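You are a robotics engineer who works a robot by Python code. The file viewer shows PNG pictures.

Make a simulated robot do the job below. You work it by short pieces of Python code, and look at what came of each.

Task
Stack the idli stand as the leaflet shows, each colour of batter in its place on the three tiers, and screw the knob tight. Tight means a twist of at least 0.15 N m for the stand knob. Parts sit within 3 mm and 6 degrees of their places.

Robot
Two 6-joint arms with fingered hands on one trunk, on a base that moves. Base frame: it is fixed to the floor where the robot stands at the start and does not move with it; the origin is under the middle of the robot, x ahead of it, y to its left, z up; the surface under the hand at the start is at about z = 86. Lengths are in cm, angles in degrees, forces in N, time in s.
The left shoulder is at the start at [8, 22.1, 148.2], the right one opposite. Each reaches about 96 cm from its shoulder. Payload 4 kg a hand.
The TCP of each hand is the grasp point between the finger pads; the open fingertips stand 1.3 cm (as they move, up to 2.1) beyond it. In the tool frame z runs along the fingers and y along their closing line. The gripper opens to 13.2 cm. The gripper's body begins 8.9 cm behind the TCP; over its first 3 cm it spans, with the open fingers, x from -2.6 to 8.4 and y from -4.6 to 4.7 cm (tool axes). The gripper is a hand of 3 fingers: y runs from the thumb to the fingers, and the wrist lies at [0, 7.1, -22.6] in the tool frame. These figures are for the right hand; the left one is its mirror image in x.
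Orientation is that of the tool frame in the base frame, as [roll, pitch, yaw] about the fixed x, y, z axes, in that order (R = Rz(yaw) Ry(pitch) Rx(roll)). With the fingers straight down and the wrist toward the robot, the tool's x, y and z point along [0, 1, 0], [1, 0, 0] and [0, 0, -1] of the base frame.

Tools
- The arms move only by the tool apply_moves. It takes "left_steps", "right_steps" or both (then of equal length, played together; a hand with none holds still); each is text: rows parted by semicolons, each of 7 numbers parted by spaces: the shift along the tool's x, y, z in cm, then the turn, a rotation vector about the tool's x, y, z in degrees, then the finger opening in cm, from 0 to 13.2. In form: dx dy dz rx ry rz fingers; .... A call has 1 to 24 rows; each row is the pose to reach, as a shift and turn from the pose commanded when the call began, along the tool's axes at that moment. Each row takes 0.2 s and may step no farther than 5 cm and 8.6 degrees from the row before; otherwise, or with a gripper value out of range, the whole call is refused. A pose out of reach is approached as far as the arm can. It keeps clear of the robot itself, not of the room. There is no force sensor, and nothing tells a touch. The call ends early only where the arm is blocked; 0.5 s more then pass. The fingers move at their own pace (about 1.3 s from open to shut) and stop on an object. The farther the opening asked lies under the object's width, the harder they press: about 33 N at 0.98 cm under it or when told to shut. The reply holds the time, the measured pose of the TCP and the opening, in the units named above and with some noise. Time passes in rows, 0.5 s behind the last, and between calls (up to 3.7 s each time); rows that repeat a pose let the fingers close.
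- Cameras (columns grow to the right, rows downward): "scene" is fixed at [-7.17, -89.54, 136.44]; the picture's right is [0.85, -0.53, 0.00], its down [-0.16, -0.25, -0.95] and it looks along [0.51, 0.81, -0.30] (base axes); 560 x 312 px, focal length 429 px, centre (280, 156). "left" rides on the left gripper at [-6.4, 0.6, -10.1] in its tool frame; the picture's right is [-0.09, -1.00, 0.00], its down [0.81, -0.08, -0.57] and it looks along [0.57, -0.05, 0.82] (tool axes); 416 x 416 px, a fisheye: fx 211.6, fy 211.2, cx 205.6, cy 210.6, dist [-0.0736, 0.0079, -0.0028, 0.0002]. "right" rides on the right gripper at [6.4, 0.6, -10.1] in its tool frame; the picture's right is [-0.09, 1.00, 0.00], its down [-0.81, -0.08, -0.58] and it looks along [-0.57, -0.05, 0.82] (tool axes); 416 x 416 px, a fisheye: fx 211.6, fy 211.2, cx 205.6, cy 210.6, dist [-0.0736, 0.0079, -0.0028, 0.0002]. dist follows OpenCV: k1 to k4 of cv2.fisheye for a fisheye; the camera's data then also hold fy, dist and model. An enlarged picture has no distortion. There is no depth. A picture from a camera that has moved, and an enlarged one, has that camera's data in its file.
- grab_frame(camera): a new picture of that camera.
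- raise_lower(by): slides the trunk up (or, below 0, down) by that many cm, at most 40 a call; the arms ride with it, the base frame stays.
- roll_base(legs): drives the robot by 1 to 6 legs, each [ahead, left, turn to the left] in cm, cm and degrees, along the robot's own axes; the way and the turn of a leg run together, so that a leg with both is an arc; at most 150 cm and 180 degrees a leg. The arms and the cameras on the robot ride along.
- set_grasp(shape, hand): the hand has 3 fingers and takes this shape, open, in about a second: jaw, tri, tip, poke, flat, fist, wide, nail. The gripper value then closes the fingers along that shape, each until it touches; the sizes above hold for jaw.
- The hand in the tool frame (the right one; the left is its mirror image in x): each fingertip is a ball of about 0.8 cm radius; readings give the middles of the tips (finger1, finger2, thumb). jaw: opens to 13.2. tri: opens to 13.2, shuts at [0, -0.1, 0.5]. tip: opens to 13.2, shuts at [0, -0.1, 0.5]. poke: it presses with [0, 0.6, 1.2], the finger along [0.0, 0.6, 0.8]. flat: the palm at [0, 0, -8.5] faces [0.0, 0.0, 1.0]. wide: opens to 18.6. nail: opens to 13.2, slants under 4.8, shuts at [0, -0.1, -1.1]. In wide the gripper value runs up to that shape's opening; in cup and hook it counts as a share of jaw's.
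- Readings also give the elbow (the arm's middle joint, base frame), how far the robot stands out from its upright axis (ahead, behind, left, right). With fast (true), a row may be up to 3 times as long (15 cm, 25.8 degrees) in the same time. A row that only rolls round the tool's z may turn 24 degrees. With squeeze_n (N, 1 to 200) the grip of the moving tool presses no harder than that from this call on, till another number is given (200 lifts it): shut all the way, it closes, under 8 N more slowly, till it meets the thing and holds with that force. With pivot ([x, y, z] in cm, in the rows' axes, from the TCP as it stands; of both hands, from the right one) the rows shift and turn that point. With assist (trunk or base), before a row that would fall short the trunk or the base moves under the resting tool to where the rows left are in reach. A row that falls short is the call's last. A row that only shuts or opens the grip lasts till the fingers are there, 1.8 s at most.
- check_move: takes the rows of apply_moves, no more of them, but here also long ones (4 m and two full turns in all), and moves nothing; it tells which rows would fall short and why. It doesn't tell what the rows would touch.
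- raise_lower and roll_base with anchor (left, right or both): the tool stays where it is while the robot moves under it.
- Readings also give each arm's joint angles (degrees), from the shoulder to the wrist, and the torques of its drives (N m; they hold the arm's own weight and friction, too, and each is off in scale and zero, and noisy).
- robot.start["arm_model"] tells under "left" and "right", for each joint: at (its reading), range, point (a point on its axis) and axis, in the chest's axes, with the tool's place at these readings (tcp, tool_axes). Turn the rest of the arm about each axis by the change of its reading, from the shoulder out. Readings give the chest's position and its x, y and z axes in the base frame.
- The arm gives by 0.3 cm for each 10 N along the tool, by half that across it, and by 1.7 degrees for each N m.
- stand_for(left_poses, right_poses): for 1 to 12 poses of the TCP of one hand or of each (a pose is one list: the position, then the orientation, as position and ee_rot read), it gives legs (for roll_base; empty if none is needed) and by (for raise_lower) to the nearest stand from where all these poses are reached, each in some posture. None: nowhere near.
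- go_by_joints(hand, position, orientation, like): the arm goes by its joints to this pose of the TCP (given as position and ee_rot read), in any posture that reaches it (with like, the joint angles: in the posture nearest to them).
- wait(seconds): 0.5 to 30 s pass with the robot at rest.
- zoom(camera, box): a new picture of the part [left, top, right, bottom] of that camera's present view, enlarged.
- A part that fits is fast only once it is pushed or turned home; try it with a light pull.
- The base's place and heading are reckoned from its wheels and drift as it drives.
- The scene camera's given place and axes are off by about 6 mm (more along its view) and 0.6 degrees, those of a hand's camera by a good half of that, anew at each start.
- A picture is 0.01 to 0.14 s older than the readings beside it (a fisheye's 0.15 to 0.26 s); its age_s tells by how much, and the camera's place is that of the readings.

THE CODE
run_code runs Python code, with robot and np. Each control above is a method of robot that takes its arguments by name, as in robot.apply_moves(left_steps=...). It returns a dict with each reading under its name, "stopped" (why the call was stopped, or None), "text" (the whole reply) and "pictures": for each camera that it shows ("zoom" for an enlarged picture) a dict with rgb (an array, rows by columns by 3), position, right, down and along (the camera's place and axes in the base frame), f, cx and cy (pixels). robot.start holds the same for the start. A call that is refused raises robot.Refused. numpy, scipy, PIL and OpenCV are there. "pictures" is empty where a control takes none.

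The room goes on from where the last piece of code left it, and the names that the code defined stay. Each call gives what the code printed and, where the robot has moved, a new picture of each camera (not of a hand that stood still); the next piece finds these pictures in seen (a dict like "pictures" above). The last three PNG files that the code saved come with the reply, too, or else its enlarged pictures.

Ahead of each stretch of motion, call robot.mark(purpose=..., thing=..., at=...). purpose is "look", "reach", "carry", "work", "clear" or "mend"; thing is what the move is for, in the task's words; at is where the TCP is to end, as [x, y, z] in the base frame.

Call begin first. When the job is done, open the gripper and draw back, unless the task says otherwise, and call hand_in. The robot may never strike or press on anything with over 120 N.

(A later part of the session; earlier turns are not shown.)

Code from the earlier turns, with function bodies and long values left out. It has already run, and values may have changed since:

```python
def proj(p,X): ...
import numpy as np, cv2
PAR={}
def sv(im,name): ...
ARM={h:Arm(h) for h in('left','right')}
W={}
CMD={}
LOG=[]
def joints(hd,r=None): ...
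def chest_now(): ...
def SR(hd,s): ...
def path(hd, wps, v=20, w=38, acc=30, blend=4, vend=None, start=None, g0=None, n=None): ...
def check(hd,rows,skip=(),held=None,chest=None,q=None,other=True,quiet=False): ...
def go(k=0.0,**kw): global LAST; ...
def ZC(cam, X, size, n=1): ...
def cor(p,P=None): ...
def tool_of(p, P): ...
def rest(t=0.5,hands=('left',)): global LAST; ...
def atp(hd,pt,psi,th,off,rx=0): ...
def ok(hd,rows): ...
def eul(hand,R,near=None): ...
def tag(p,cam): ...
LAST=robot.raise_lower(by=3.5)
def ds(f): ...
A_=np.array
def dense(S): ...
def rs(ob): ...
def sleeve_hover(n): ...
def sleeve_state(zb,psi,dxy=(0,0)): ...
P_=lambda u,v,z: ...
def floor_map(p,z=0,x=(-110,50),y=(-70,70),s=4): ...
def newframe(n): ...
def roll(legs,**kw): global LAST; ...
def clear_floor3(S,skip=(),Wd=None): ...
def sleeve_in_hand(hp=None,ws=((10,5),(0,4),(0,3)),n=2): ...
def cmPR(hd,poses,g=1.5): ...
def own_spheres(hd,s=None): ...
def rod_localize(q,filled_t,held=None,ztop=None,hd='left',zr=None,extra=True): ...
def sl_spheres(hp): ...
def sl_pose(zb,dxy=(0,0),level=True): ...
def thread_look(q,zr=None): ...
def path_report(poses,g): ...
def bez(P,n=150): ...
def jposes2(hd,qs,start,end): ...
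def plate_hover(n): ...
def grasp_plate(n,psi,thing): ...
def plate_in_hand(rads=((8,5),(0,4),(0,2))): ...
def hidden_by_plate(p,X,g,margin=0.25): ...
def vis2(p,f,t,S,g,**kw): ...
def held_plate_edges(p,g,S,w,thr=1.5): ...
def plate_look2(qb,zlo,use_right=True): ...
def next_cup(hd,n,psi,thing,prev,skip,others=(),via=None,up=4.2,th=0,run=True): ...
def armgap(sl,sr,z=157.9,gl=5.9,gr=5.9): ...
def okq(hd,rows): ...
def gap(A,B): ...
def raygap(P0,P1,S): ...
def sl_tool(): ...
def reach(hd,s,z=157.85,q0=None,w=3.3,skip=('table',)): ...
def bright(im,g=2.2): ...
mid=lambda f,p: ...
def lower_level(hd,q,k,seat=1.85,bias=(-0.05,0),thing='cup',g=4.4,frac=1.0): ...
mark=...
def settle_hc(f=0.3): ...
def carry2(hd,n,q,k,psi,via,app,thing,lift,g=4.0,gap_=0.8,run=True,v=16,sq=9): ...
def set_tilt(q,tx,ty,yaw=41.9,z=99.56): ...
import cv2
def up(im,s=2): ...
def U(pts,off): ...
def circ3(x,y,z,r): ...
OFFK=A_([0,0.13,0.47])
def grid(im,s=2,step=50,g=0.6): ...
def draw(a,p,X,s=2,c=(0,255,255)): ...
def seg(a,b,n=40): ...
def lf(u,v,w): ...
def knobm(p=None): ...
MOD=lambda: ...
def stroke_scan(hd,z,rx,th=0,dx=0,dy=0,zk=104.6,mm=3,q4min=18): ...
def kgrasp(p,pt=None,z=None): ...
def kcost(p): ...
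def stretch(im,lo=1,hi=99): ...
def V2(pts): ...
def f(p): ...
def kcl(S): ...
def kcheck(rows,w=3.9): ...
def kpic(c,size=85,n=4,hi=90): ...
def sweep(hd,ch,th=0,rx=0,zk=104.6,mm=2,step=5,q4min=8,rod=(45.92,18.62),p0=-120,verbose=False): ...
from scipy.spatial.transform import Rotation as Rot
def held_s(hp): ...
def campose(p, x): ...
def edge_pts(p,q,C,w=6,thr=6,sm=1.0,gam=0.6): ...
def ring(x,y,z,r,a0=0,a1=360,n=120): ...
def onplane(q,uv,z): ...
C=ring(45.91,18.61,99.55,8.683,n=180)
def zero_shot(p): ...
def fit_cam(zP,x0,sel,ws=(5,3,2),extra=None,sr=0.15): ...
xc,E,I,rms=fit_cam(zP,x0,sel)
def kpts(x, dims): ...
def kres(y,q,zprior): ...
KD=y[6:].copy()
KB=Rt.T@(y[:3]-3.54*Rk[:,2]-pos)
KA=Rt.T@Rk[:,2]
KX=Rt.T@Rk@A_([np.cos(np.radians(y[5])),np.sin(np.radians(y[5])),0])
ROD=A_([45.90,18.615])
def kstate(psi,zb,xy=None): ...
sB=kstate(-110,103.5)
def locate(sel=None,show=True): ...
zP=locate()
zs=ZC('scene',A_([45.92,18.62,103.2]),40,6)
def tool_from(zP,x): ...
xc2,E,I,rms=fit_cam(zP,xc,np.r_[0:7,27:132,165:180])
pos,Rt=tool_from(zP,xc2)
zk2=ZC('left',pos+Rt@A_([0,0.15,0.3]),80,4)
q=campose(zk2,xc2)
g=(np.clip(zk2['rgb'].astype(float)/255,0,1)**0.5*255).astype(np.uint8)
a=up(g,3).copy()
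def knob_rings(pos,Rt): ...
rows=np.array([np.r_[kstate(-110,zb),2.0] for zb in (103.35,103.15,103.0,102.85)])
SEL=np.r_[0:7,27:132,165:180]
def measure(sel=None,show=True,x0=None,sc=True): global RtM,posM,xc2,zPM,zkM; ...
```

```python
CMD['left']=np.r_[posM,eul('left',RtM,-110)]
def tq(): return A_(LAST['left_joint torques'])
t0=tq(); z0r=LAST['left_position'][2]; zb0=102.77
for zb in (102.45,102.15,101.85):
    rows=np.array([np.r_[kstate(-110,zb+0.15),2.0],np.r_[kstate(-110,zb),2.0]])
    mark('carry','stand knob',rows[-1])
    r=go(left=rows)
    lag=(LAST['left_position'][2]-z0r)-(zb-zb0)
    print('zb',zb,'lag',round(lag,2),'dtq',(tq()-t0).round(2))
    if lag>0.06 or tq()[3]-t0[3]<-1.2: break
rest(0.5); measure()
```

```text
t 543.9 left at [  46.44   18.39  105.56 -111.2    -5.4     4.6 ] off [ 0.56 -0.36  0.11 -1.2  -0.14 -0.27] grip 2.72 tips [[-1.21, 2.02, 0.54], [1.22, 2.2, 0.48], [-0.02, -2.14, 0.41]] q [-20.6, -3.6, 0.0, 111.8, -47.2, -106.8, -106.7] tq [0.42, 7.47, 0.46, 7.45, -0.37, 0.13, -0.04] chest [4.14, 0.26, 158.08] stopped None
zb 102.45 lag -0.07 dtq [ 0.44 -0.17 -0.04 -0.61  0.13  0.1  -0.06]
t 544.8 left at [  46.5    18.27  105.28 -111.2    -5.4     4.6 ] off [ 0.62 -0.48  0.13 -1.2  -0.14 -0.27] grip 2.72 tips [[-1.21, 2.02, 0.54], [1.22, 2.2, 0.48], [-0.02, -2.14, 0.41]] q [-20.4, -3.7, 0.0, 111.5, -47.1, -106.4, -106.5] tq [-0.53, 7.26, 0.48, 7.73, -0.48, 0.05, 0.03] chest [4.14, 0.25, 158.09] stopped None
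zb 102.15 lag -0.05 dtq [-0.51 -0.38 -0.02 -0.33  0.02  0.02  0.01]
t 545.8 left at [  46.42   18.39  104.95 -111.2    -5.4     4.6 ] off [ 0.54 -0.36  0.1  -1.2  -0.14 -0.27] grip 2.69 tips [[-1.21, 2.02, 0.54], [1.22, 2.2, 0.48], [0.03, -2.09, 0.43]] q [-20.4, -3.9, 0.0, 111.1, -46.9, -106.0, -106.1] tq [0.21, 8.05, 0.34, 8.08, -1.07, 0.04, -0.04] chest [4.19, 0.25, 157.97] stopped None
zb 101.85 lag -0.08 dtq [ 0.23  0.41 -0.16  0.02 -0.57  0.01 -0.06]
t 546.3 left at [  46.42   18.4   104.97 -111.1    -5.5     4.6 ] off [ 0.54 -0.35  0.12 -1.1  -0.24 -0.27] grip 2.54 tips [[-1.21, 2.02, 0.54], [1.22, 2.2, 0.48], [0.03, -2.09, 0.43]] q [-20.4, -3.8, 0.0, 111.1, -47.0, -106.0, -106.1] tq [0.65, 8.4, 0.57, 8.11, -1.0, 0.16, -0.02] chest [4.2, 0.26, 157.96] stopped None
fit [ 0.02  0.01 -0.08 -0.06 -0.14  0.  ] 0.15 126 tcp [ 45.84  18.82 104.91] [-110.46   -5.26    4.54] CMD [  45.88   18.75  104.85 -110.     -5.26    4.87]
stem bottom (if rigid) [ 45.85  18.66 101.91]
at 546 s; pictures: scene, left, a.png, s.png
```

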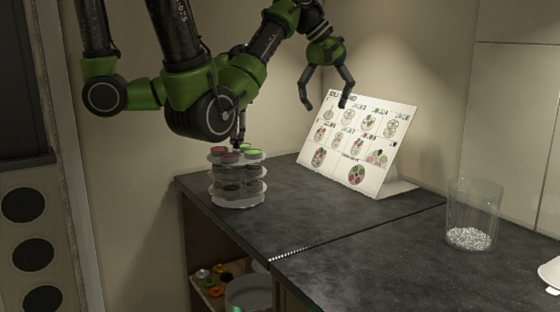

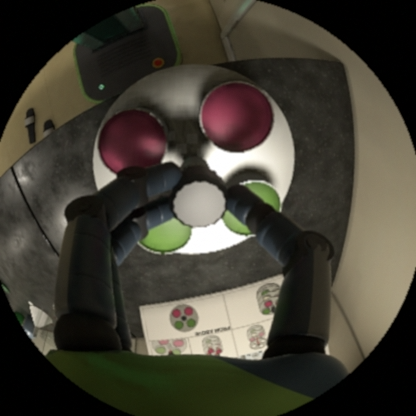

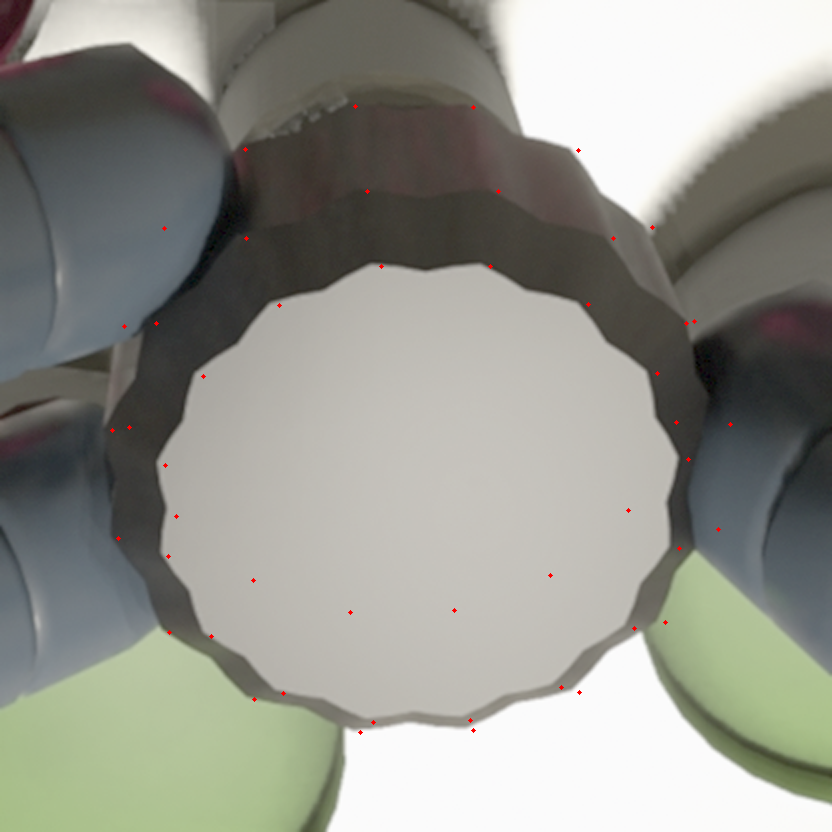

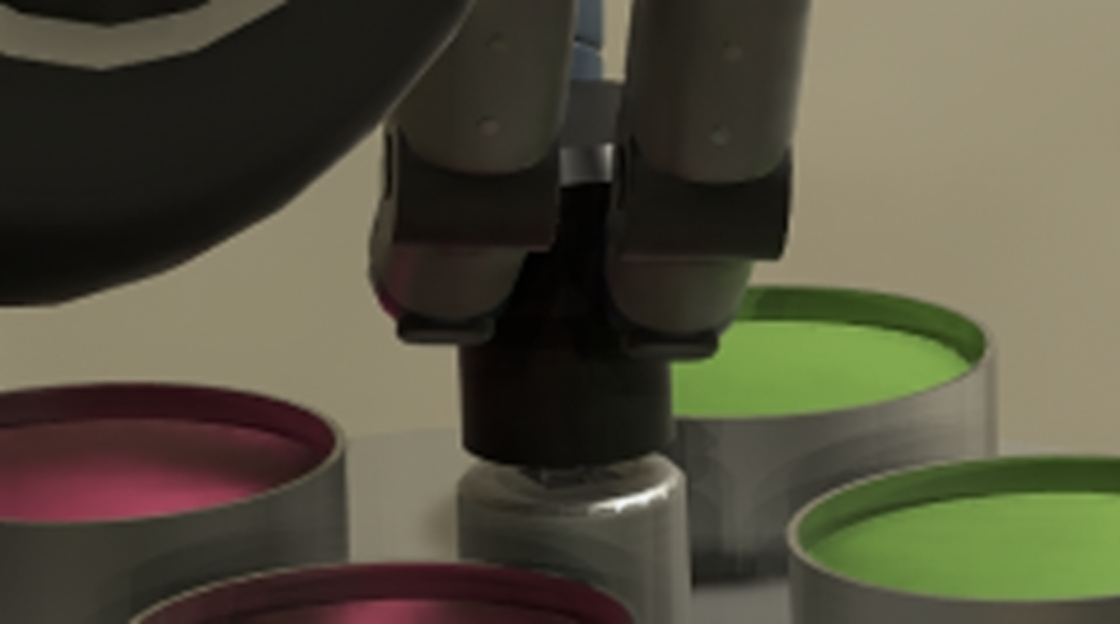

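```python
CMD['left']=np.r_[posM,eul('left',RtM,-110)]
ps=np.linspace(-110,-142,6)[1:]; zs_=np.linspace(101.88,101.72,6)[1:]
rows=np.array([np.r_[kstate(p_,z_),2.0] for p_,z_ in zip(ps,zs_)])
check('left',rows,skip=('rod','P3')); ok('left',rows)
mark('work','stand knob',rows[-1])
r=go(left=rows); rest(0.5)
zP=locate(); a=up(zP['rgb'],2).copy(); draw(a,campose(zP,xc2),C,2)
for i in range(0,180,10):
    u=proj(campose(zP,xc2),C[i]); cv2.putText(a,str(i),(int(u[0]*2),int(u[1]*2)),0,0.5,(255,255,0),1)
sv(a,'p.png')
measure(sel=(SEL-16)%180)
```

```text
left 5 rows; ik err 0.00; joint margin 12.6 (0.0, 'j6') dq/row 5 q [ -21.  -11.  118.  -40.  -85. -128.] [('3FR', (1.94, 4.0)), ('3BR', (2.16, 0.0)), ('3BL', (2.21, 4.0)), ('3FL', (2.38, 4.0)), ('sl3', (3.87, 4.0))]
t 547.9 left at [  46.66   18.26  104.88 -142.5    -5.2     5.1 ] off [ 0.7  -0.48  0.16 -0.5   0.06  0.23] grip 2.63 tips [[-1.25, 1.99, 0.43], [1.22, 2.2, 0.48], [0.03, -2.09, 0.43]] q [-20.2, -11.3, 0.0, 118.0, -40.0, -84.2, -127.5] tq [0.38, 5.94, 0.5, 7.56, 0.0, 0.95, 0.28] chest [3.96, 0.27, 158.01] stopped None
t 548.4 left at [  46.66   18.26  104.88 -142.5    -5.2     5.2 ] off [ 0.7  -0.48  0.16 -0.5   0.06  0.33] grip 2.63 tips [[-1.25, 1.99, 0.43], [1.22, 2.2, 0.48], [0.03, -2.09, 0.43]] q [-20.2, -11.4, 0.0, 118.0, -39.9, -84.1, -127.6] tq [-0.18, 5.9, 0.58, 7.3, -0.18, 0.92, 0.29] chest [3.97, 0.27, 158.01] stopped None
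fit [ 0.   -0.13  0.01  0.46  0.03 -0.  ] 0.54 113 tcp [ 45.95  18.71 104.81] [-141.82   -5.55    5.44] CMD [  45.96   18.74  104.72 -142.     -5.26    4.87]
stem bottom (if rigid) [ 45.91  18.62 101.8 ]
at 548 s; pictures: scene, left, p.png, a.png, s.png
```

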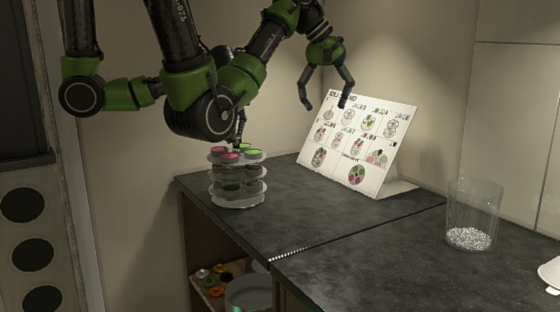

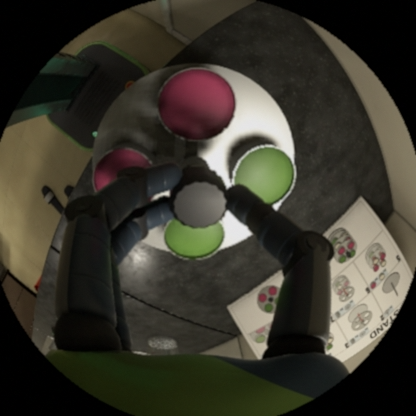

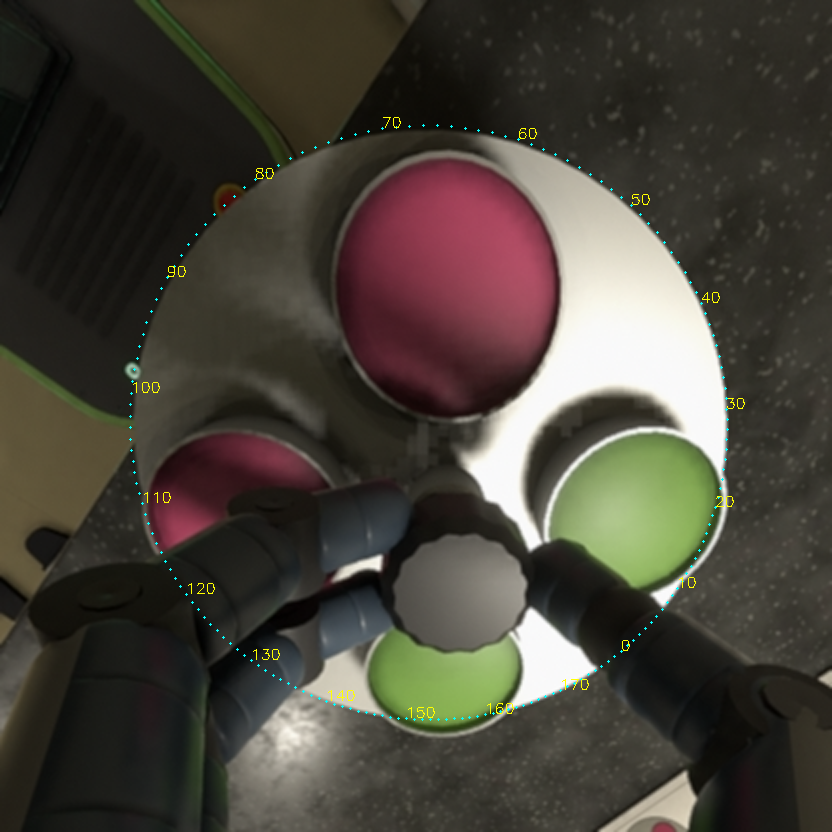

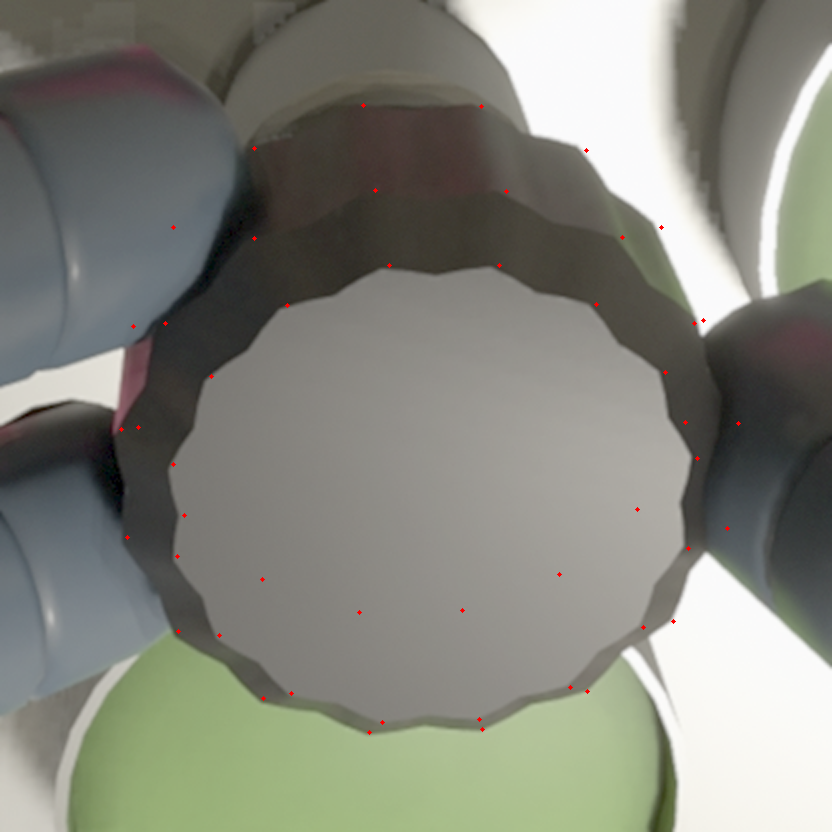

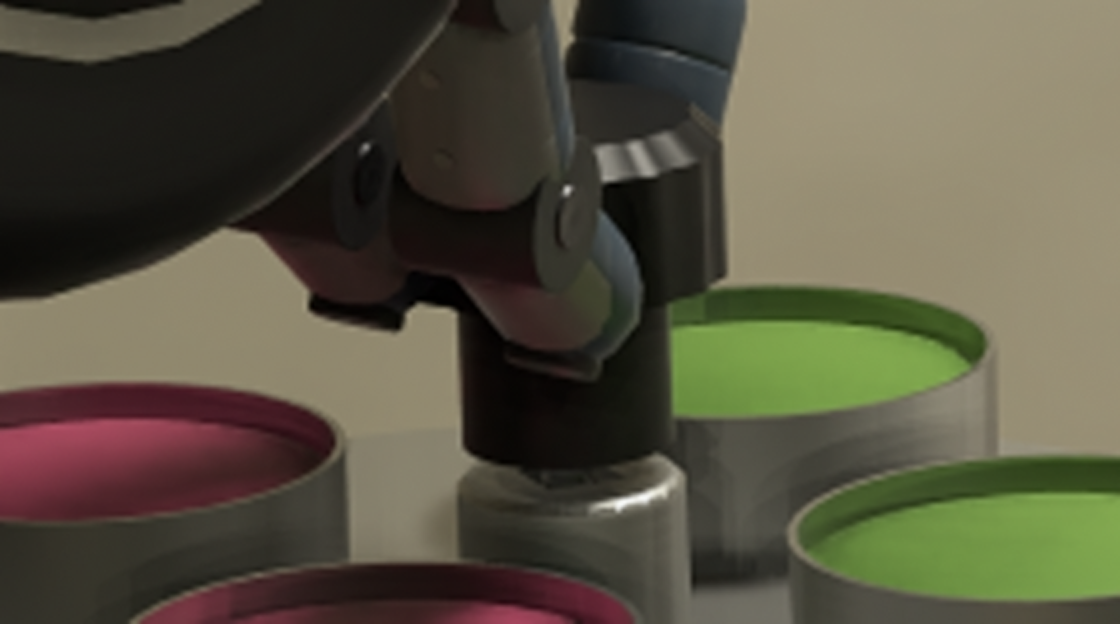

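```python
AM=robot.start['arm_model']['left']
def chain(q7,hd='left'):
    AM=robot.start['arm_model'][hd]
    R=np.eye(3); t=np.zeros(3); out=[]
    for j in (0,1,3,4,5,6):
        p=R@A_(AM['point'][j])+t; a=R@A_(AM['axis'][j]); a/=np.linalg.norm(a)
        Q=Rot.from_rotvec(a*np.radians(q7[j]-AM['at'][j])).as_matrix()
        R=Q@R; t=Q@(t-p)+p; out.append((p,a,R.copy()))
    return out,R@A_(AM['tcp'])+t
def gfeat(q7,k):
    ch,tcp=chain(q7); p,a,_=ch[k]; g=A_([0,0,1.]); w=np.cross(g,a)   # torque = a.(r x g) = r.(g x a)
    f=[]
    for i in range(k,6): f+=list(ch[i][2].T@w)
    return np.r_[f,1]
D=[(A_(r['left_joint angles']),A_(r['left_joint torques'])[[0,1,3,4,5,6]],r['t']) for r in LOG if 'left_joint torques' in r and r['t']<543.5]
print(len(D))
GM=[]
for k in range(6):
    X=A_([gfeat(d[0],k) for d in D]); Y=A_([d[1][k] for d in D])
    wt=np.ones(len(Y))
    for it in range(8):
        b=np.linalg.solve((X*wt[:,None]).T@X+1e-3*np.eye(X.shape[1]),(X*wt[:,None]).T@Y); e=Y-X@b; s_=1.48*np.median(np.abs(e)); wt=1/(1+(e/(2*s_))**2)
    GM.append(b); print(k,round(s_,3),e[-10:].round(2))
def dtau(r=None):
    r=LAST if r is None else r
    q=A_(r['left_joint angles']); return A_(r['left_joint torques'])[[0,1,3,4,5,6]]-A_([gfeat(q,k)@GM[k] for k in range(6)])
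for r in LOG[-6:]: print(r['t'],dtau(r).round(2))
g1=robot.grab_frame(camera='scene'); print([k for k in g1.keys()])
```

```text
151
0 0.188 [-0.1  -0.21 -0.27 -0.51  0.03 -0.12  0.46  0.38  0.32 -0.38]
1 0.274 [ 0.45 -0.12 -0.44 -0.1  -0.71  0.43 -0.06  0.84 -0.04 -0.41]
2 0.205 [-0.49  0.13 -0.04  0.19 -0.53 -0.14  0.36 -0.17 -0.27 -0.06]
3 0.045 [-0.08 -0.05  0.13 -0.06  0.1   0.05  0.11  0.07  0.09  0.04]
4 0.062 [ 0.04  0.08 -0.07  0.04 -0.21 -0.09 -0.08 -0.07  0.05  0.07]
5 0.037 [ 0.03  0.04 -0.06  0.04 -0.02 -0.   -0.06 -0.08 -0.04  0.03]
540.9 [ 0.32 -0.04 -0.27  0.09  0.05 -0.04]
542.6 [-0.38 -0.41 -0.06  0.04  0.07  0.03]
543.9 [ 0.51 -0.2  -0.39  0.1   0.07 -0.06]
544.8 [-0.44 -0.4  -0.12 -0.01 -0.    0.01]
545.8 [ 0.3   0.43  0.22 -0.6  -0.01 -0.06]
547.9 [ 0.47  0.32 -0.75  0.45  0.69  0.26]
['stopped', 'text', 'taken', 'pictures']
at 548 s; pictures: none, as the robot has not moved
```

```python
SG=A_([0.35,0.35,0.25,0.055,0.065,0.04])
def wrench(rs=None,sm=(0.05,0.05,0.03)):
    rs=[LAST] if rs is None else rs
    d=np.mean([dtau(r) for r in rs],0); q=A_(rs[-1]['left_joint angles']); ch,tcp=chain(q)
    J=A_([np.r_[np.cross(a,(tcp-[0,0,0.5]-p)/100),a] for p,a,_ in ch])
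    sg=SG/np.sqrt(min(len(rs),3))
    Aq=np.r_[-J/sg[:,None],np.c_[np.zeros((3,3)),np.diag(1/A_(sm))]]
    x=np.linalg.lstsq(Aq,np.r_[d/sg,0,0,0],rcond=None)[0]
    return x.round(2),d.round(2)
for r in LOG[-6:]: print(r['t'],wrench([r]))
print(wrench([LOG[-1],LAST]))
```

```text
540.9 (array([-0.19, -0.04,  0.78,  0.01, -0.03,  0.02]), array([ 0.32, -0.04, -0.27,  0.09,  0.05, -0.04]))
542.6 (array([-0.22,  0.07,  0.67, -0.01,  0.01,  0.  ]), array([-0.38, -0.41, -0.06,  0.04,  0.07,  0.03]))
543.9 (array([-0.25, -0.23,  1.22,  0.01, -0.03,  0.02]), array([ 0.51, -0.2 , -0.39,  0.1 ,  0.07, -0.06]))
544.8 (array([ 0.05, -0.09,  0.44, -0.01,  0.01, -0.  ]), array([-0.44, -0.4 , -0.12, -0.01, -0.  ,  0.01]))
545.8 (array([-0.15, -2.06, -1.64, -0.01,  0.  , -0.  ]), array([ 0.3 ,  0.43,  0.22, -0.6 , -0.01, -0.06]))
547.9 (array([-3.46,  1.04,  4.12,  0.01, -0.01,  0.02]), array([ 0.47,  0.32, -0.75,  0.45,  0.69,  0.26]))
(array([-3.56,  0.72,  4.26,  0.01, -0.01,  0.02]), array([ 0.19,  0.32, -0.88,  0.36,  0.67,  0.27]))
at 548 s; pictures: none, as the robot has not moved
```

```python
ps=np.linspace(-142,-176,6)[1:]; fr=np.linspace(0,1,6)[1:]
rows=np.array([np.r_[kstate(p_,101.72+0.03*f_,ROD+A_([-0.08,0.02])+f_*A_([-0.08,0.02])),2.0] for p_,f_ in zip(ps,fr)])
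check('left',rows,skip=('rod','P3')); ok('left',rows)
mark('work','stand knob',rows[-1])
r=go(left=rows); print(wrench())
zs=ZC('scene',A_([45.92,18.62,103.2]),40,6); sv(up(zs['rgb'],2),'s.png')
zP=locate(); a=up(zP['rgb'],2).copy(); draw(a,campose(zP,xc2*[1,1,1,0,0,0]),C,2)
for i in range(0,180,10):
    u=proj(campose(zP,xc2*[1,1,1,0,0,0]),C[i]); cv2.putText(a,str(i),(int(u[0]*2),int(u[1]*2)),0,0.5,(255,255,0),1)
sv(a,'p.png')
```

```text
left 5 rows; ik err 0.00; joint margin 9.3 (4.0, 'j7') dq/row 9 q [ -14.  -18.  123.  -18.  -64. -163.] [('3FR', (1.84, 2.5)), ('3FL', (2.06, 4.0)), ('3BL', (2.23, 0.0)), ('3BR', (2.71, 0.0)), ('sl3', (3.88, 0.0))]
t 549.9 left at [  46.69   18.22  104.85 -176.4    -5.5     5.2 ] off [ 0.83 -0.51  0.1  -0.4  -0.24  0.33] grip 2.8 tips [[-1.14, 1.89, 0.38], [1.24, 2.06, 0.53], [-0.01, -2.2, 0.4]] q [-13.6, -17.9, 0.0, 123.5, -18.5, -63.8, -162.2] tq [0.06, 2.14, 0.61, 7.78, 0.15, 0.23, 0.0] chest [4.17, 0.22, 157.96] stopped None
(array([ 0.88,  0.59,  2.35, -0.02,  0.01,  0.03]), array([ 0.16, -1.78, -0.95,  0.33, -0.28, -0.02]))
at 550 s; pictures: scene, left, s.png, p.png
```

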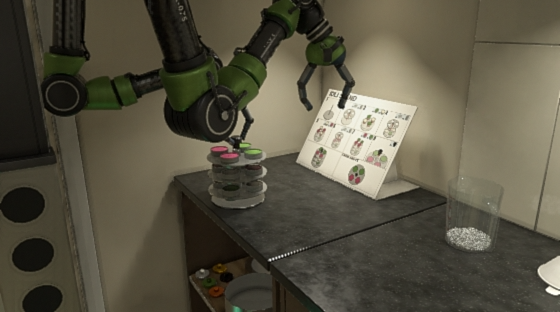

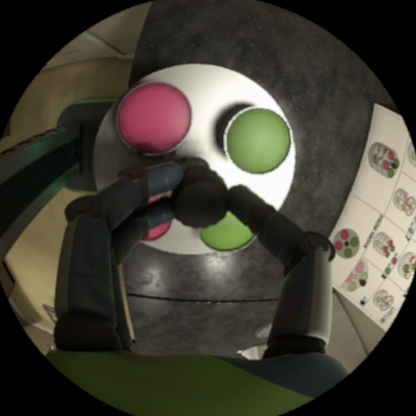

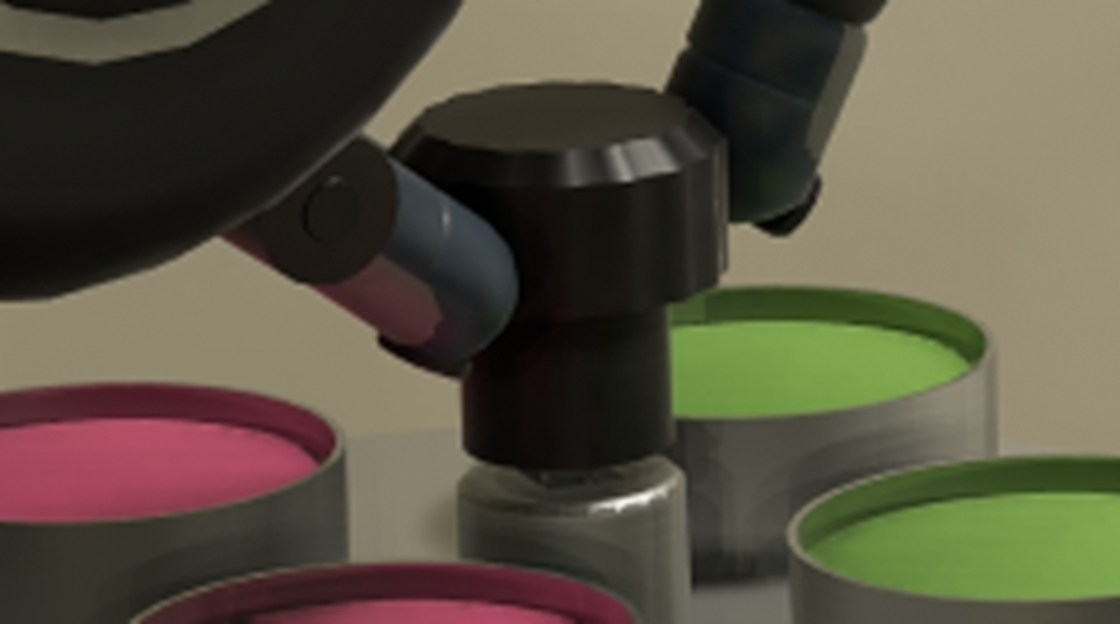

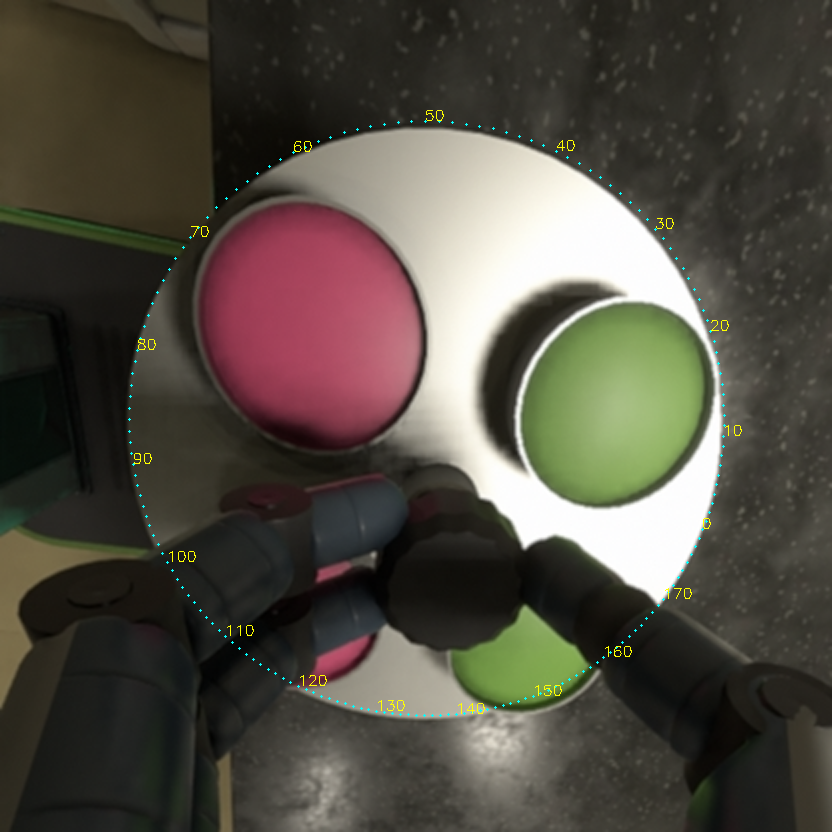

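```python
c=chest_now(); print(c, LAST['trunk travel left (down, up)'])
for rx in (0,-4):
  for dx in (-23,-23.5,-24,-24.5,-25,-25.5,-26):
    o=sweep('left',c+[dx,0,0],rx=rx,mm=2.5,step=2,q4min=24,zk=104.25); print(rx,dx,o)
sweep('left',c+[-24.5,0,0],rx=0,mm=-5,step=10,q4min=10,zk=104.25,verbose=True)
print(ds(tag)); print({k:round(v,2) for k,v in PAR.items() if k.startswith('od')})
```

```text
[  4.34   0.22 157.66] [-83.4, 0.6]
0 -23 ((-174, 'j7'), (-62, 'j6'))
0 -23.5 ((-174, 'j7'), (-60, 'j6'))
0 -24 ((-174, 'j7'), (-56, 'j6'))
0 -24.5 ((-174, 'j7'), (-50, 'j6'))
0 -25 ((-174, 'j7'), (-42, 'q4'))
0 -25.5 ((-174, 'j7'), (-48, 'q4'))
0 -26 ((-174, 'j7'), (-54, 'q4'))
-4 -23 ((-174, 'j7'), (-62, 'j6'))
-4 -23.5 ((-174, 'j7'), (-60, 'j6'))
-4 -24 ((-174, 'j7'), (-56, 'j6'))
-4 -24.5 ((-174, 'j7'), (-54, 'j6'))
-4 -25 ((-174, 'j7'), (-48, 'j6'))
-4 -25.5 ((-174, 'j7'), (-40, 'j6'))
-4 -26 ((-174, 'j7'), (-30, 'q4'))
-120 [ -10.   29.   68.  -37.  -83. -110.] 0.0
-110 [ -10.   31.   64.  -39.  -88. -101.] 0.0
-100 [-10.  34.  60. -40. -93. -92.] 0.0
-90 [-10.  36.  56. -40. -98. -84.] 0.0
-80 [ -10.   39.   51.  -38. -103.  -75.] 0.0
-70 [  -9.   42.   46.  -36. -107.  -65.] 0.0
-60 [  -9.   44.   41.  -32. -110.  -56.] 0.0
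-50 [  -8.   47.   35.  -28. -112.  -46.] 0.0
-40 [  -7.   51.   29.  -22. -114.  -36.] 0.0
-30 [  -6.   54.   22.  -16. -113.  -25.] 0.0
-20 [  -5.   59.   12.  -10. -110.  -15.] 0.05
-120 [ -10.   29.   68.  -37.  -83. -110.] 0.0
-130 [  -9.   27.   71.  -34.  -78. -119.] 0.0
-140 [  -9.   25.   74.  -30.  -73. -129.] 0.0
-150 [  -8.   24.   76.  -25.  -68. -140.] 0.0
-160 [  -7.   23.   78.  -18.  -65. -151.] 0.0
-170 [  -5.   22.   79.  -11.  -62. -163.] 0.0
-180 [  -4.   22.   79.   -3.  -61. -175.] 0.0
len + NULL SH () =n0 _tag + NULL p, cam () =p len + NULL SH () n0 bool(>) range + NULL 3 () =i (0, 0.08) PRI p 'shot' '_p' i (0, 0.08) PRI p 'shot' '_r' i CURFR 0 CURFR 0 FR p 'shot' p
{'od0x': np.float64(-0.11), 'od0y': np.float64(-0.06), 'od0a': np.float64(0.01), 'od2x': np.float64(0.06), 'od2y': np.float64(-0.0), 'od2a': np.float64(0.17), 'od3x': np.float64(-0.21), 'od3y': np.float64(0.16), 'od3a': np.float64(0.28), 'od4x': -0.21, 'od4y': 0.16, 'od4a': 0.28, 'od5x': np.float64(-0.28), 'od5y': np.float64(-0.24), 'od5a': np.float64(0.73)}
at 550 s; pictures: none, as the robot has not moved
```

```python
def gstate(psi,zk,xy=None,off=OFFK):
    xy=ROD if xy is None else xy
    return atp('left',[xy[0],xy[1],zk],psi,0,off,0)
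s0=CMD['left'].copy()
sT=gstate(-116,104.6,ROD+[-0.1,0])
rows=path('left',[(sT,5.6,0,10)],w=40,g0=5.6); rows[:,6]=5.6
rows=np.r_[[np.r_[s0,5.6]],rows]
print(rows.round(2)); check('left',rows,skip=('rod','P3')); ok('left',rows)
mark('clear','stand knob',sT)
r=go(left=rows)
print(wrench())
zs=ZC('scene',A_([45.92,18.62,103.2]),40,6); sv(up(zs['rgb'],2),'s.png')
```

```text
[[  45.86   18.73  104.75 -176.     -5.26    4.87    5.6 ]
 [  45.86   18.73  104.76 -174.59   -5.14    4.76    5.6 ]
 [  45.86   18.73  104.78 -171.25   -4.84    4.49    5.6 ]
 [  45.86   18.73  104.8  -167.38   -4.5     4.17    5.6 ]
 [  45.86   18.73  104.82 -163.51   -4.16    3.86    5.6 ]
 [  45.86   18.73  104.84 -159.63   -3.82    3.54    5.6 ]
 [  45.86   18.73  104.86 -155.76   -3.48    3.23    5.6 ]
 [  45.86   18.73  104.88 -151.88   -3.14    2.91    5.6 ]
 [  45.86   18.73  104.9  -148.     -2.8     2.6     5.6 ]
 [  45.86   18.73  104.92 -144.11   -2.46    2.28    5.6 ]
 [  45.86   18.73  104.94 -140.23   -2.12    1.97    5.6 ]
 [  45.86   18.73  104.96 -136.34   -1.78    1.65    5.6 ]
 [  45.86   18.73  104.98 -132.45   -1.44    1.34    5.6 ]
 [  45.86   18.73  105.   -128.56   -1.1     1.02    5.6 ]
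 [  45.86   18.73  105.02 -124.67   -0.76    0.7     5.6 ]
 [  45.86   18.73  105.04 -120.78   -0.42    0.39    5.6 ]
 [  45.86   18.73  105.06 -117.41   -0.12    0.11    5.6 ]
 [  45.86   18.73  105.07 -116.      0.      0.      5.6 ]]
left 18 rows; ik err 0.01; joint margin 9.3 (0.0, 'j7') dq/row 4 q [ -18.   -8.  116.  -40.  -99. -109.] [('3FR', (1.65, 0.0)), ('3FL', (1.87, 0.0)), ('3BL', (2.36, 17.0)), ('3BR', (2.71, 17.0)), ('sl3', (4.4, 0.0))]
t 555.1 left at [  46.46   18.37  105.09 -116.6     0.1     0.4 ] off [ 0.6  -0.36  0.02 -0.6   0.1   0.4 ] grip 5.54 tips [[-1.22, 3.57, 0.54], [1.13, 3.53, 0.52], [0.07, -3.74, 0.38]] q [-17.6, -7.7, 0.0, 116.4, -40.5, -99.0, -107.9] tq [-0.45, 6.08, 0.6, 7.85, -0.46, 0.03, 0.04] chest [4.22, 0.19, 157.96] stopped None
(array([ 0.35, -0.29,  0.36, -0.01,  0.02, -0.02]), array([-0.36, -0.45, -0.19, -0.06, -0.11,  0.01]))
at 555 s; pictures: scene, left, s.png
```

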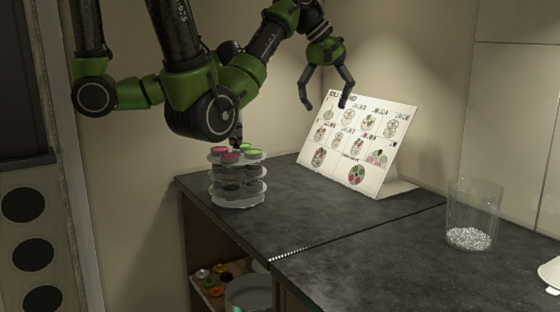

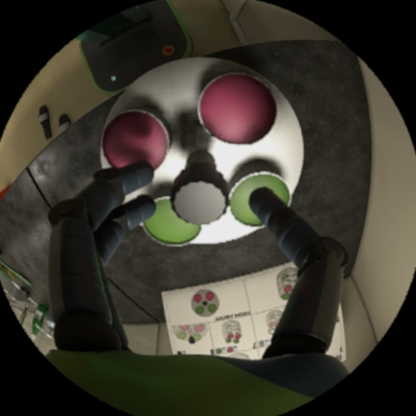

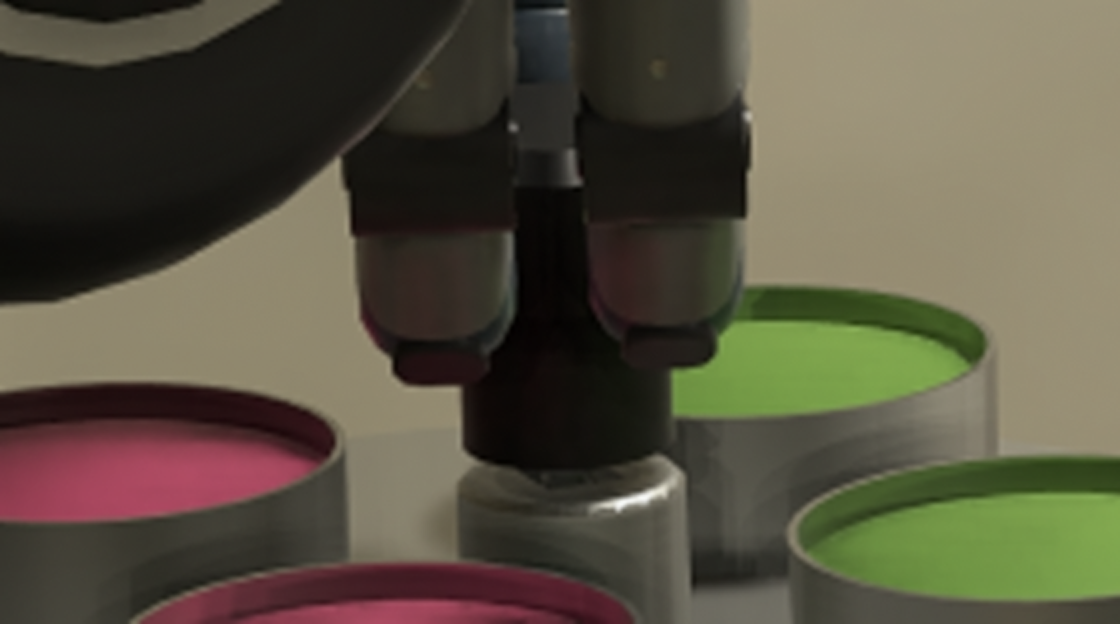

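```python
pR0=A_(LAST['right_position']); pL0=A_(LAST['left_position'])
mark('reach','stand knob',CMD['left'])
r=roll([[-24.5,0,0]],anchor='left')
CMD['right'][:3]+=A_(LAST['right_position'])-pR0
rest(0.5,('left','right')); print(A_(LAST['left_position'])-pL0, wrench(), LAST['trunk travel left (down, up)'])
zs=ZC('scene',A_([45.92,18.62,103.2]),40,6); sv(up(zs['rgb'],2),'s.png')
zP=locate(); a=up(zP['rgb'],2).copy(); draw(a,campose(zP,np.zeros(6)),C,2)
for i in range(0,180,10):
    u=proj(campose(zP,np.zeros(6)),C[i]); cv2.putText(a,str(i),(int(u[0]*2),int(u[1]*2)),0,0.5,(255,255,0),1)
sv(a,'p.png')
```

```text
t 560.5 base [-19.95, 0.58, -1.2] stopped None
t 561.0 left at [  46.88   17.92  105.   -116.8     0.1     0.4 ] off [ 1.02 -0.81 -0.07 -0.8   0.1   0.4 ] grip 5.54 tips [[-1.22, 3.57, 0.54], [1.13, 3.53, 0.52], [0.07, -3.74, 0.38]] q [-10.1, 29.4, 0.0, 67.8, -38.8, -85.5, -106.3] tq [-0.07, 18.61, 0.6, 8.06, -0.41, 0.12, 0.05] chest [-19.79, 0.76, 157.96] stopped None
t 561.0 right at [ 30.09 -12.44 118.74 149.    -0.2    0.4 ] off [ 0.21 -0.69  0.51 -1.   -0.2   0.4 ] grip 5.8 tips [[1.25, 3.7, 0.51], [-1.08, 3.66, 0.53], [0.05, -3.87, 0.45]] q [-20.9, 9.8, 0.0, 121.1, -30.8, -100.8, -143.6] tq [0.82, 14.64, 0.01, 8.64, -0.28, 0.38, -0.11] chest [-19.79, 0.76, 157.96] stopped None
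[ 0.42 -0.45 -0.09] (array([-0.05,  0.03, -0.06,  0.  , -0.  , -0.01]), array([ 0.02,  0.3 , -0.15,  0.  , -0.01,  0.02])) [-83.3, 0.7]
at 561 s; pictures: scene, right, left, s.png, p.png
```

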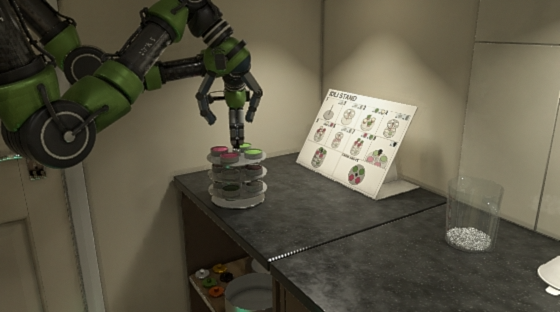

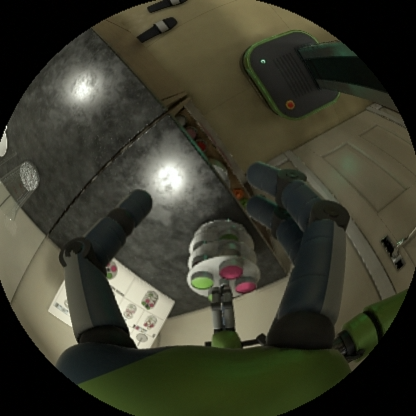

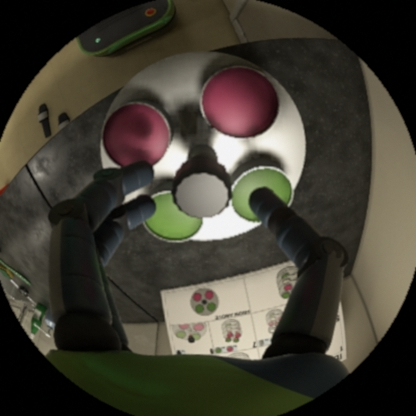

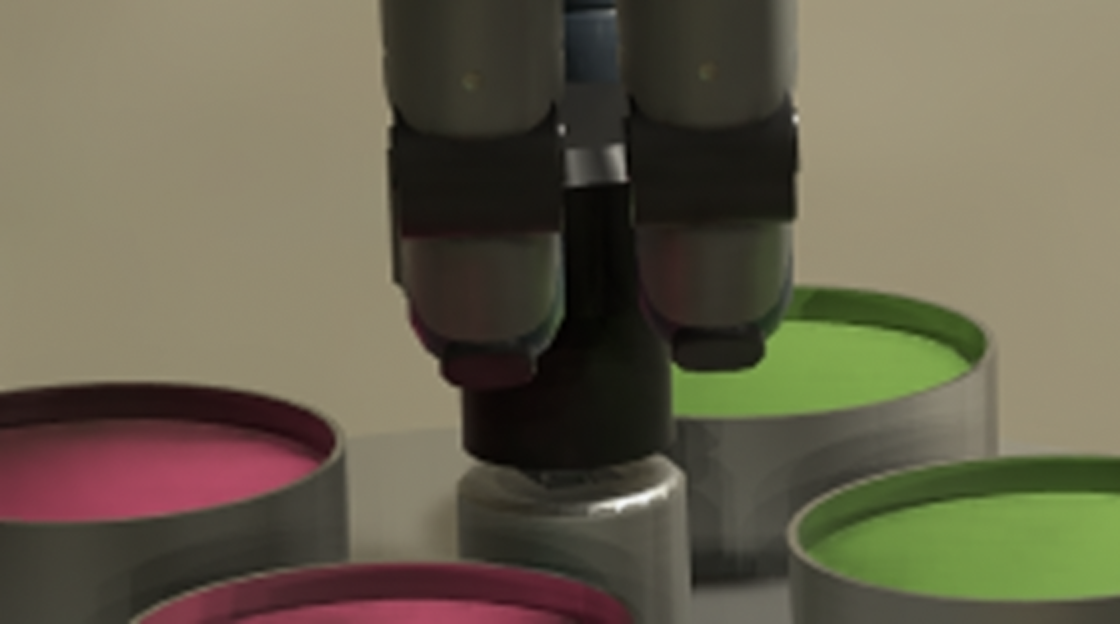

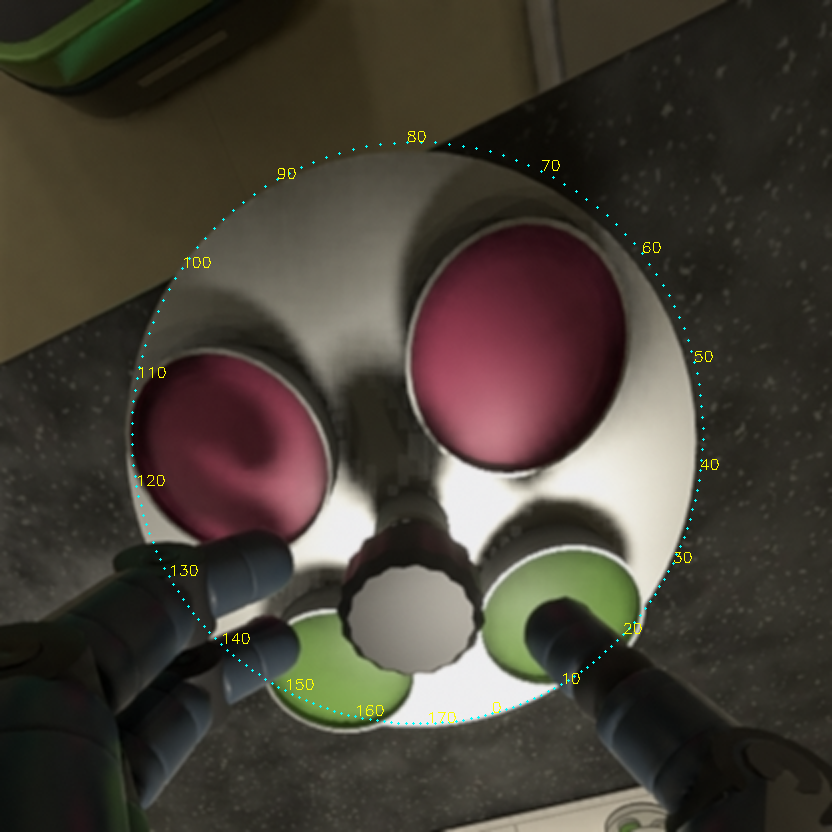

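```python
from matplotlib.path import Path as _P
```

```text
Traceback (most recent call last):
  File "code337", line 1, in <module>
    from matplotlib.path import Path as _P
ModuleNotFoundError: No module named 'matplotlib'
at 561 s; pictures: none, as the robot has not moved
```

```python
CUP3=[A_(W[k][0][:2],) for k in ('3FL','3BR','3FR','3BL')]; print(CUP3)
def sel_auto(q,psi):
    az=np.linspace(0,360,180); d=(az-psi)%360
    m=~(((d>=357)|(d<=62))|((d>=120)&(d<=170)))
    uv=proj(q,C)
    for cxy in CUP3:
        poly=proj(q,ring(cxy[0],cxy[1],101.34,2.95,n=40)).astype(np.float32)
        m&=A_([cv2.pointPolygonTest(poly,(float(u[0]),float(u[1])),False)<0 for u in uv]).astype(bool)
    return np.nonzero(m)[0]
def loc(x0=None,show=False,n=2):
    global xc2,posM,RtM,zPM
    zPM=ZC('left',A_([45.91,18.61,99.6]),225,n); zero_shot(zPM)
    x=(xc2*[1,1,1,0,0,0]) if x0 is None else x0
    sel=sel_auto(campose(zPM,x),CMD['left'][3])
    xc2,E,I,rms=fit_cam(zPM,x,sel,ws=(7,4,2.5,1.5))
    posM,RtM=tool_from(zPM,xc2); st=np.r_[posM,eul('left',RtM,CMD['left'][3])]
    print('fit',xc2.round(2),round(rms,2),len(I),'true',st,'true-CMD',(st-CMD['left']).round(2))
    if show:
        a=up(zPM['rgb'],2).copy(); q=campose(zPM,xc2); draw(a,q,C,2)
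        for e in E: cv2.circle(a,(int(e[0]*2+.5),int(e[1]*2+.5)),2,(255,0,0),-1)
        draw(a,q,ring(ROD[0],ROD[1],ZB+3.54,1.39,n=32),2,(255,255,0)); sv(a,'p.png')
    return st,rms
ZB=101.83
st,rms=loc(np.zeros(6),True)
c=chest_now()+np.r_[xc2[:2],0]
print(c, sweep('left',c,rx=0,mm=2.5,step=2,q4min=24,zk=104.3))
print(ARM['left'].ik(st[:3],SR('left',st),joints('left'),c,clip=False), joints('left'))
```

```text
[array([42.36, 22.55]), array([49.47, 14.67]), array([41.99, 15.06]), array([49.86, 22.14])]
fit [-0.07  0.21 -0.07  0.06 -0.01 -0.  ] 0.16 96 true [  46.28   18.48  105.03 -116.03    0.12    0.29] true-CMD [ 0.43 -0.25 -0.04 -0.03  0.12  0.29]
[-19.69   0.97 157.66] ((-174, 'j7'), (-56, 'j6'))
(array([ -11.23,   29.76,   67.08,  -38.72,  -85.88, -105.79]), np.float64(2.419880983599973e-05)) [ -10.1   29.4   67.8  -38.8  -85.5 -106.3]
at 561 s; pictures: p.png
```

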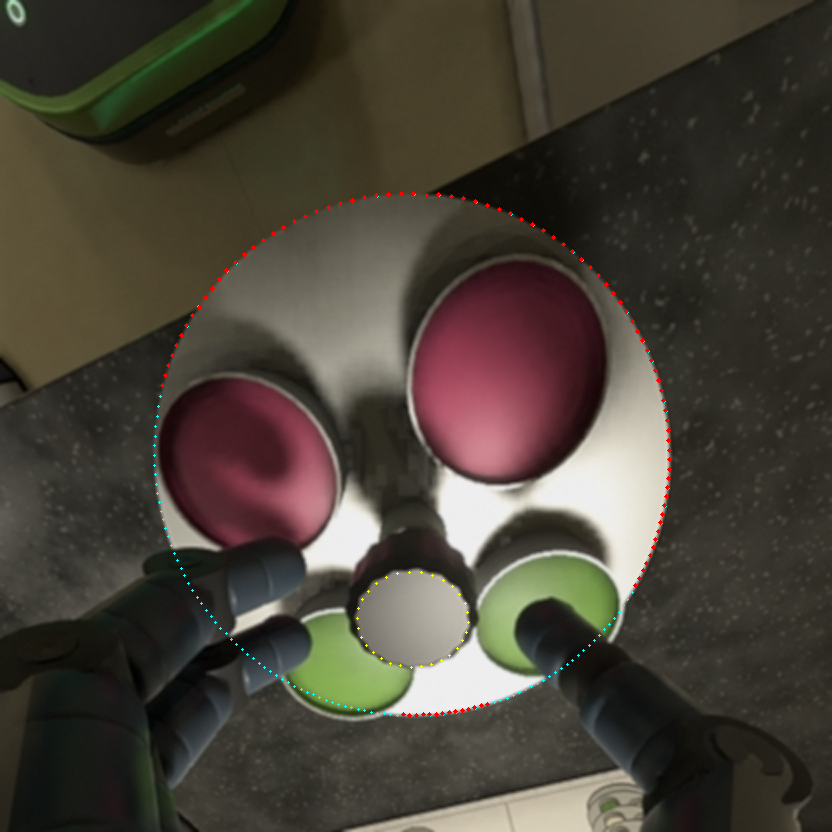

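```python
CMD['left']=st.copy()
def ease(n):
    t=np.linspace(0,1,n+1)[1:]; return 0.35*t+0.65*(t*t*(3-2*t))
def turn_rows(s1,g,step,s0=None):
    s0=CMD['left'] if s0 is None else s0
    n=int(np.ceil(abs(s1[3]-s0[3])*1.33/step)); f=ease(n)
    return np.array([np.r_[s0+(s1-s0)*k,g] for k in f])
OFK=A_([0,0.15,0.47])
PS0,PS1=-57,-172
sS=gstate(PS0,ZB+2.55,off=OFK)
rows=turn_rows(sS,4.6,8.4); print(rows.round(2))
check('left',rows,skip=('rod','P3'),chest=c); ok('left',rows)
mark('reach','stand knob',sS)
r=go(left=rows); rest(0.5)
st,rms=loc(show=True)
```

```text
[[  46.26   18.5   105.02 -112.89    0.12    0.27    4.6 ]
 [  46.22   18.52  105.   -107.91    0.11    0.25    4.6 ]
 [  46.17   18.55  104.98 -101.54    0.09    0.22    4.6 ]
 [  46.11   18.58  104.96  -94.26    0.08    0.18    4.6 ]
 [  46.05   18.61  104.94  -86.51    0.06    0.14    4.6 ]
 [  45.99   18.65  104.92  -78.77    0.05    0.11    4.6 ]
 [  45.93   18.68  104.89  -71.49    0.03    0.07    4.6 ]
 [  45.88   18.71  104.87  -65.12    0.02    0.04    4.6 ]
 [  45.84   18.73  104.86  -60.14    0.01    0.02    4.6 ]
 [  45.82   18.74  104.85  -57.      0.      0.      4.6 ]]
left 10 rows; ik err 0.01; joint margin 2.7 (9.0, 'j6') dq/row 7 q [  -9.   44.   42.  -31. -112.  -53.] [('3FL', (2.13, 9.0)), ('3BR', (2.16, 9.0)), ('3FR', (2.26, 3.5)), ('3BL', (2.3, 1.5)), ('sl3', (4.6, 9.0))]
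t 563.6 left at [ 46.44  18.21 104.82 -57.8    0.2    0.  ] off [ 0.62 -0.53 -0.03 -0.8   0.2   0.  ] grip 4.59 tips [[-1.24, 3.09, 0.54], [1.24, 3.04, 0.6], [0.1, -3.18, 0.45]] q [-8.3, 43.4, 0.0, 43.4, -31.4, -112.4, -53.7] tq [0.13, 21.5, 0.45, 7.19, -0.23, -0.35, -0.01] chest [-19.74, 0.76, 157.96] stopped None
t 564.1 left at [ 46.44  18.21 104.82 -57.8    0.2    0.  ] off [ 0.62 -0.53 -0.03 -0.8   0.2   0.  ] grip 4.59 tips [[-1.24, 3.09, 0.54], [1.24, 3.04, 0.6], [0.1, -3.18, 0.45]] q [-8.2, 43.4, 0.0, 43.4, -31.4, -112.4, -53.7] tq [-0.3, 21.1, 0.67, 7.58, -0.29, -0.34, 0.01] chest [-19.74, 0.76, 157.96] stopped None
fit [-0.01  0.24  0.   -0.08 -0.01  0.  ] 0.15 78 true [ 45.87  18.82 104.88 -57.12   0.09  -0.11] true-CMD [ 0.05  0.08  0.03 -0.12  0.09 -0.11]
at 564 s; pictures: scene, left, p.png
```

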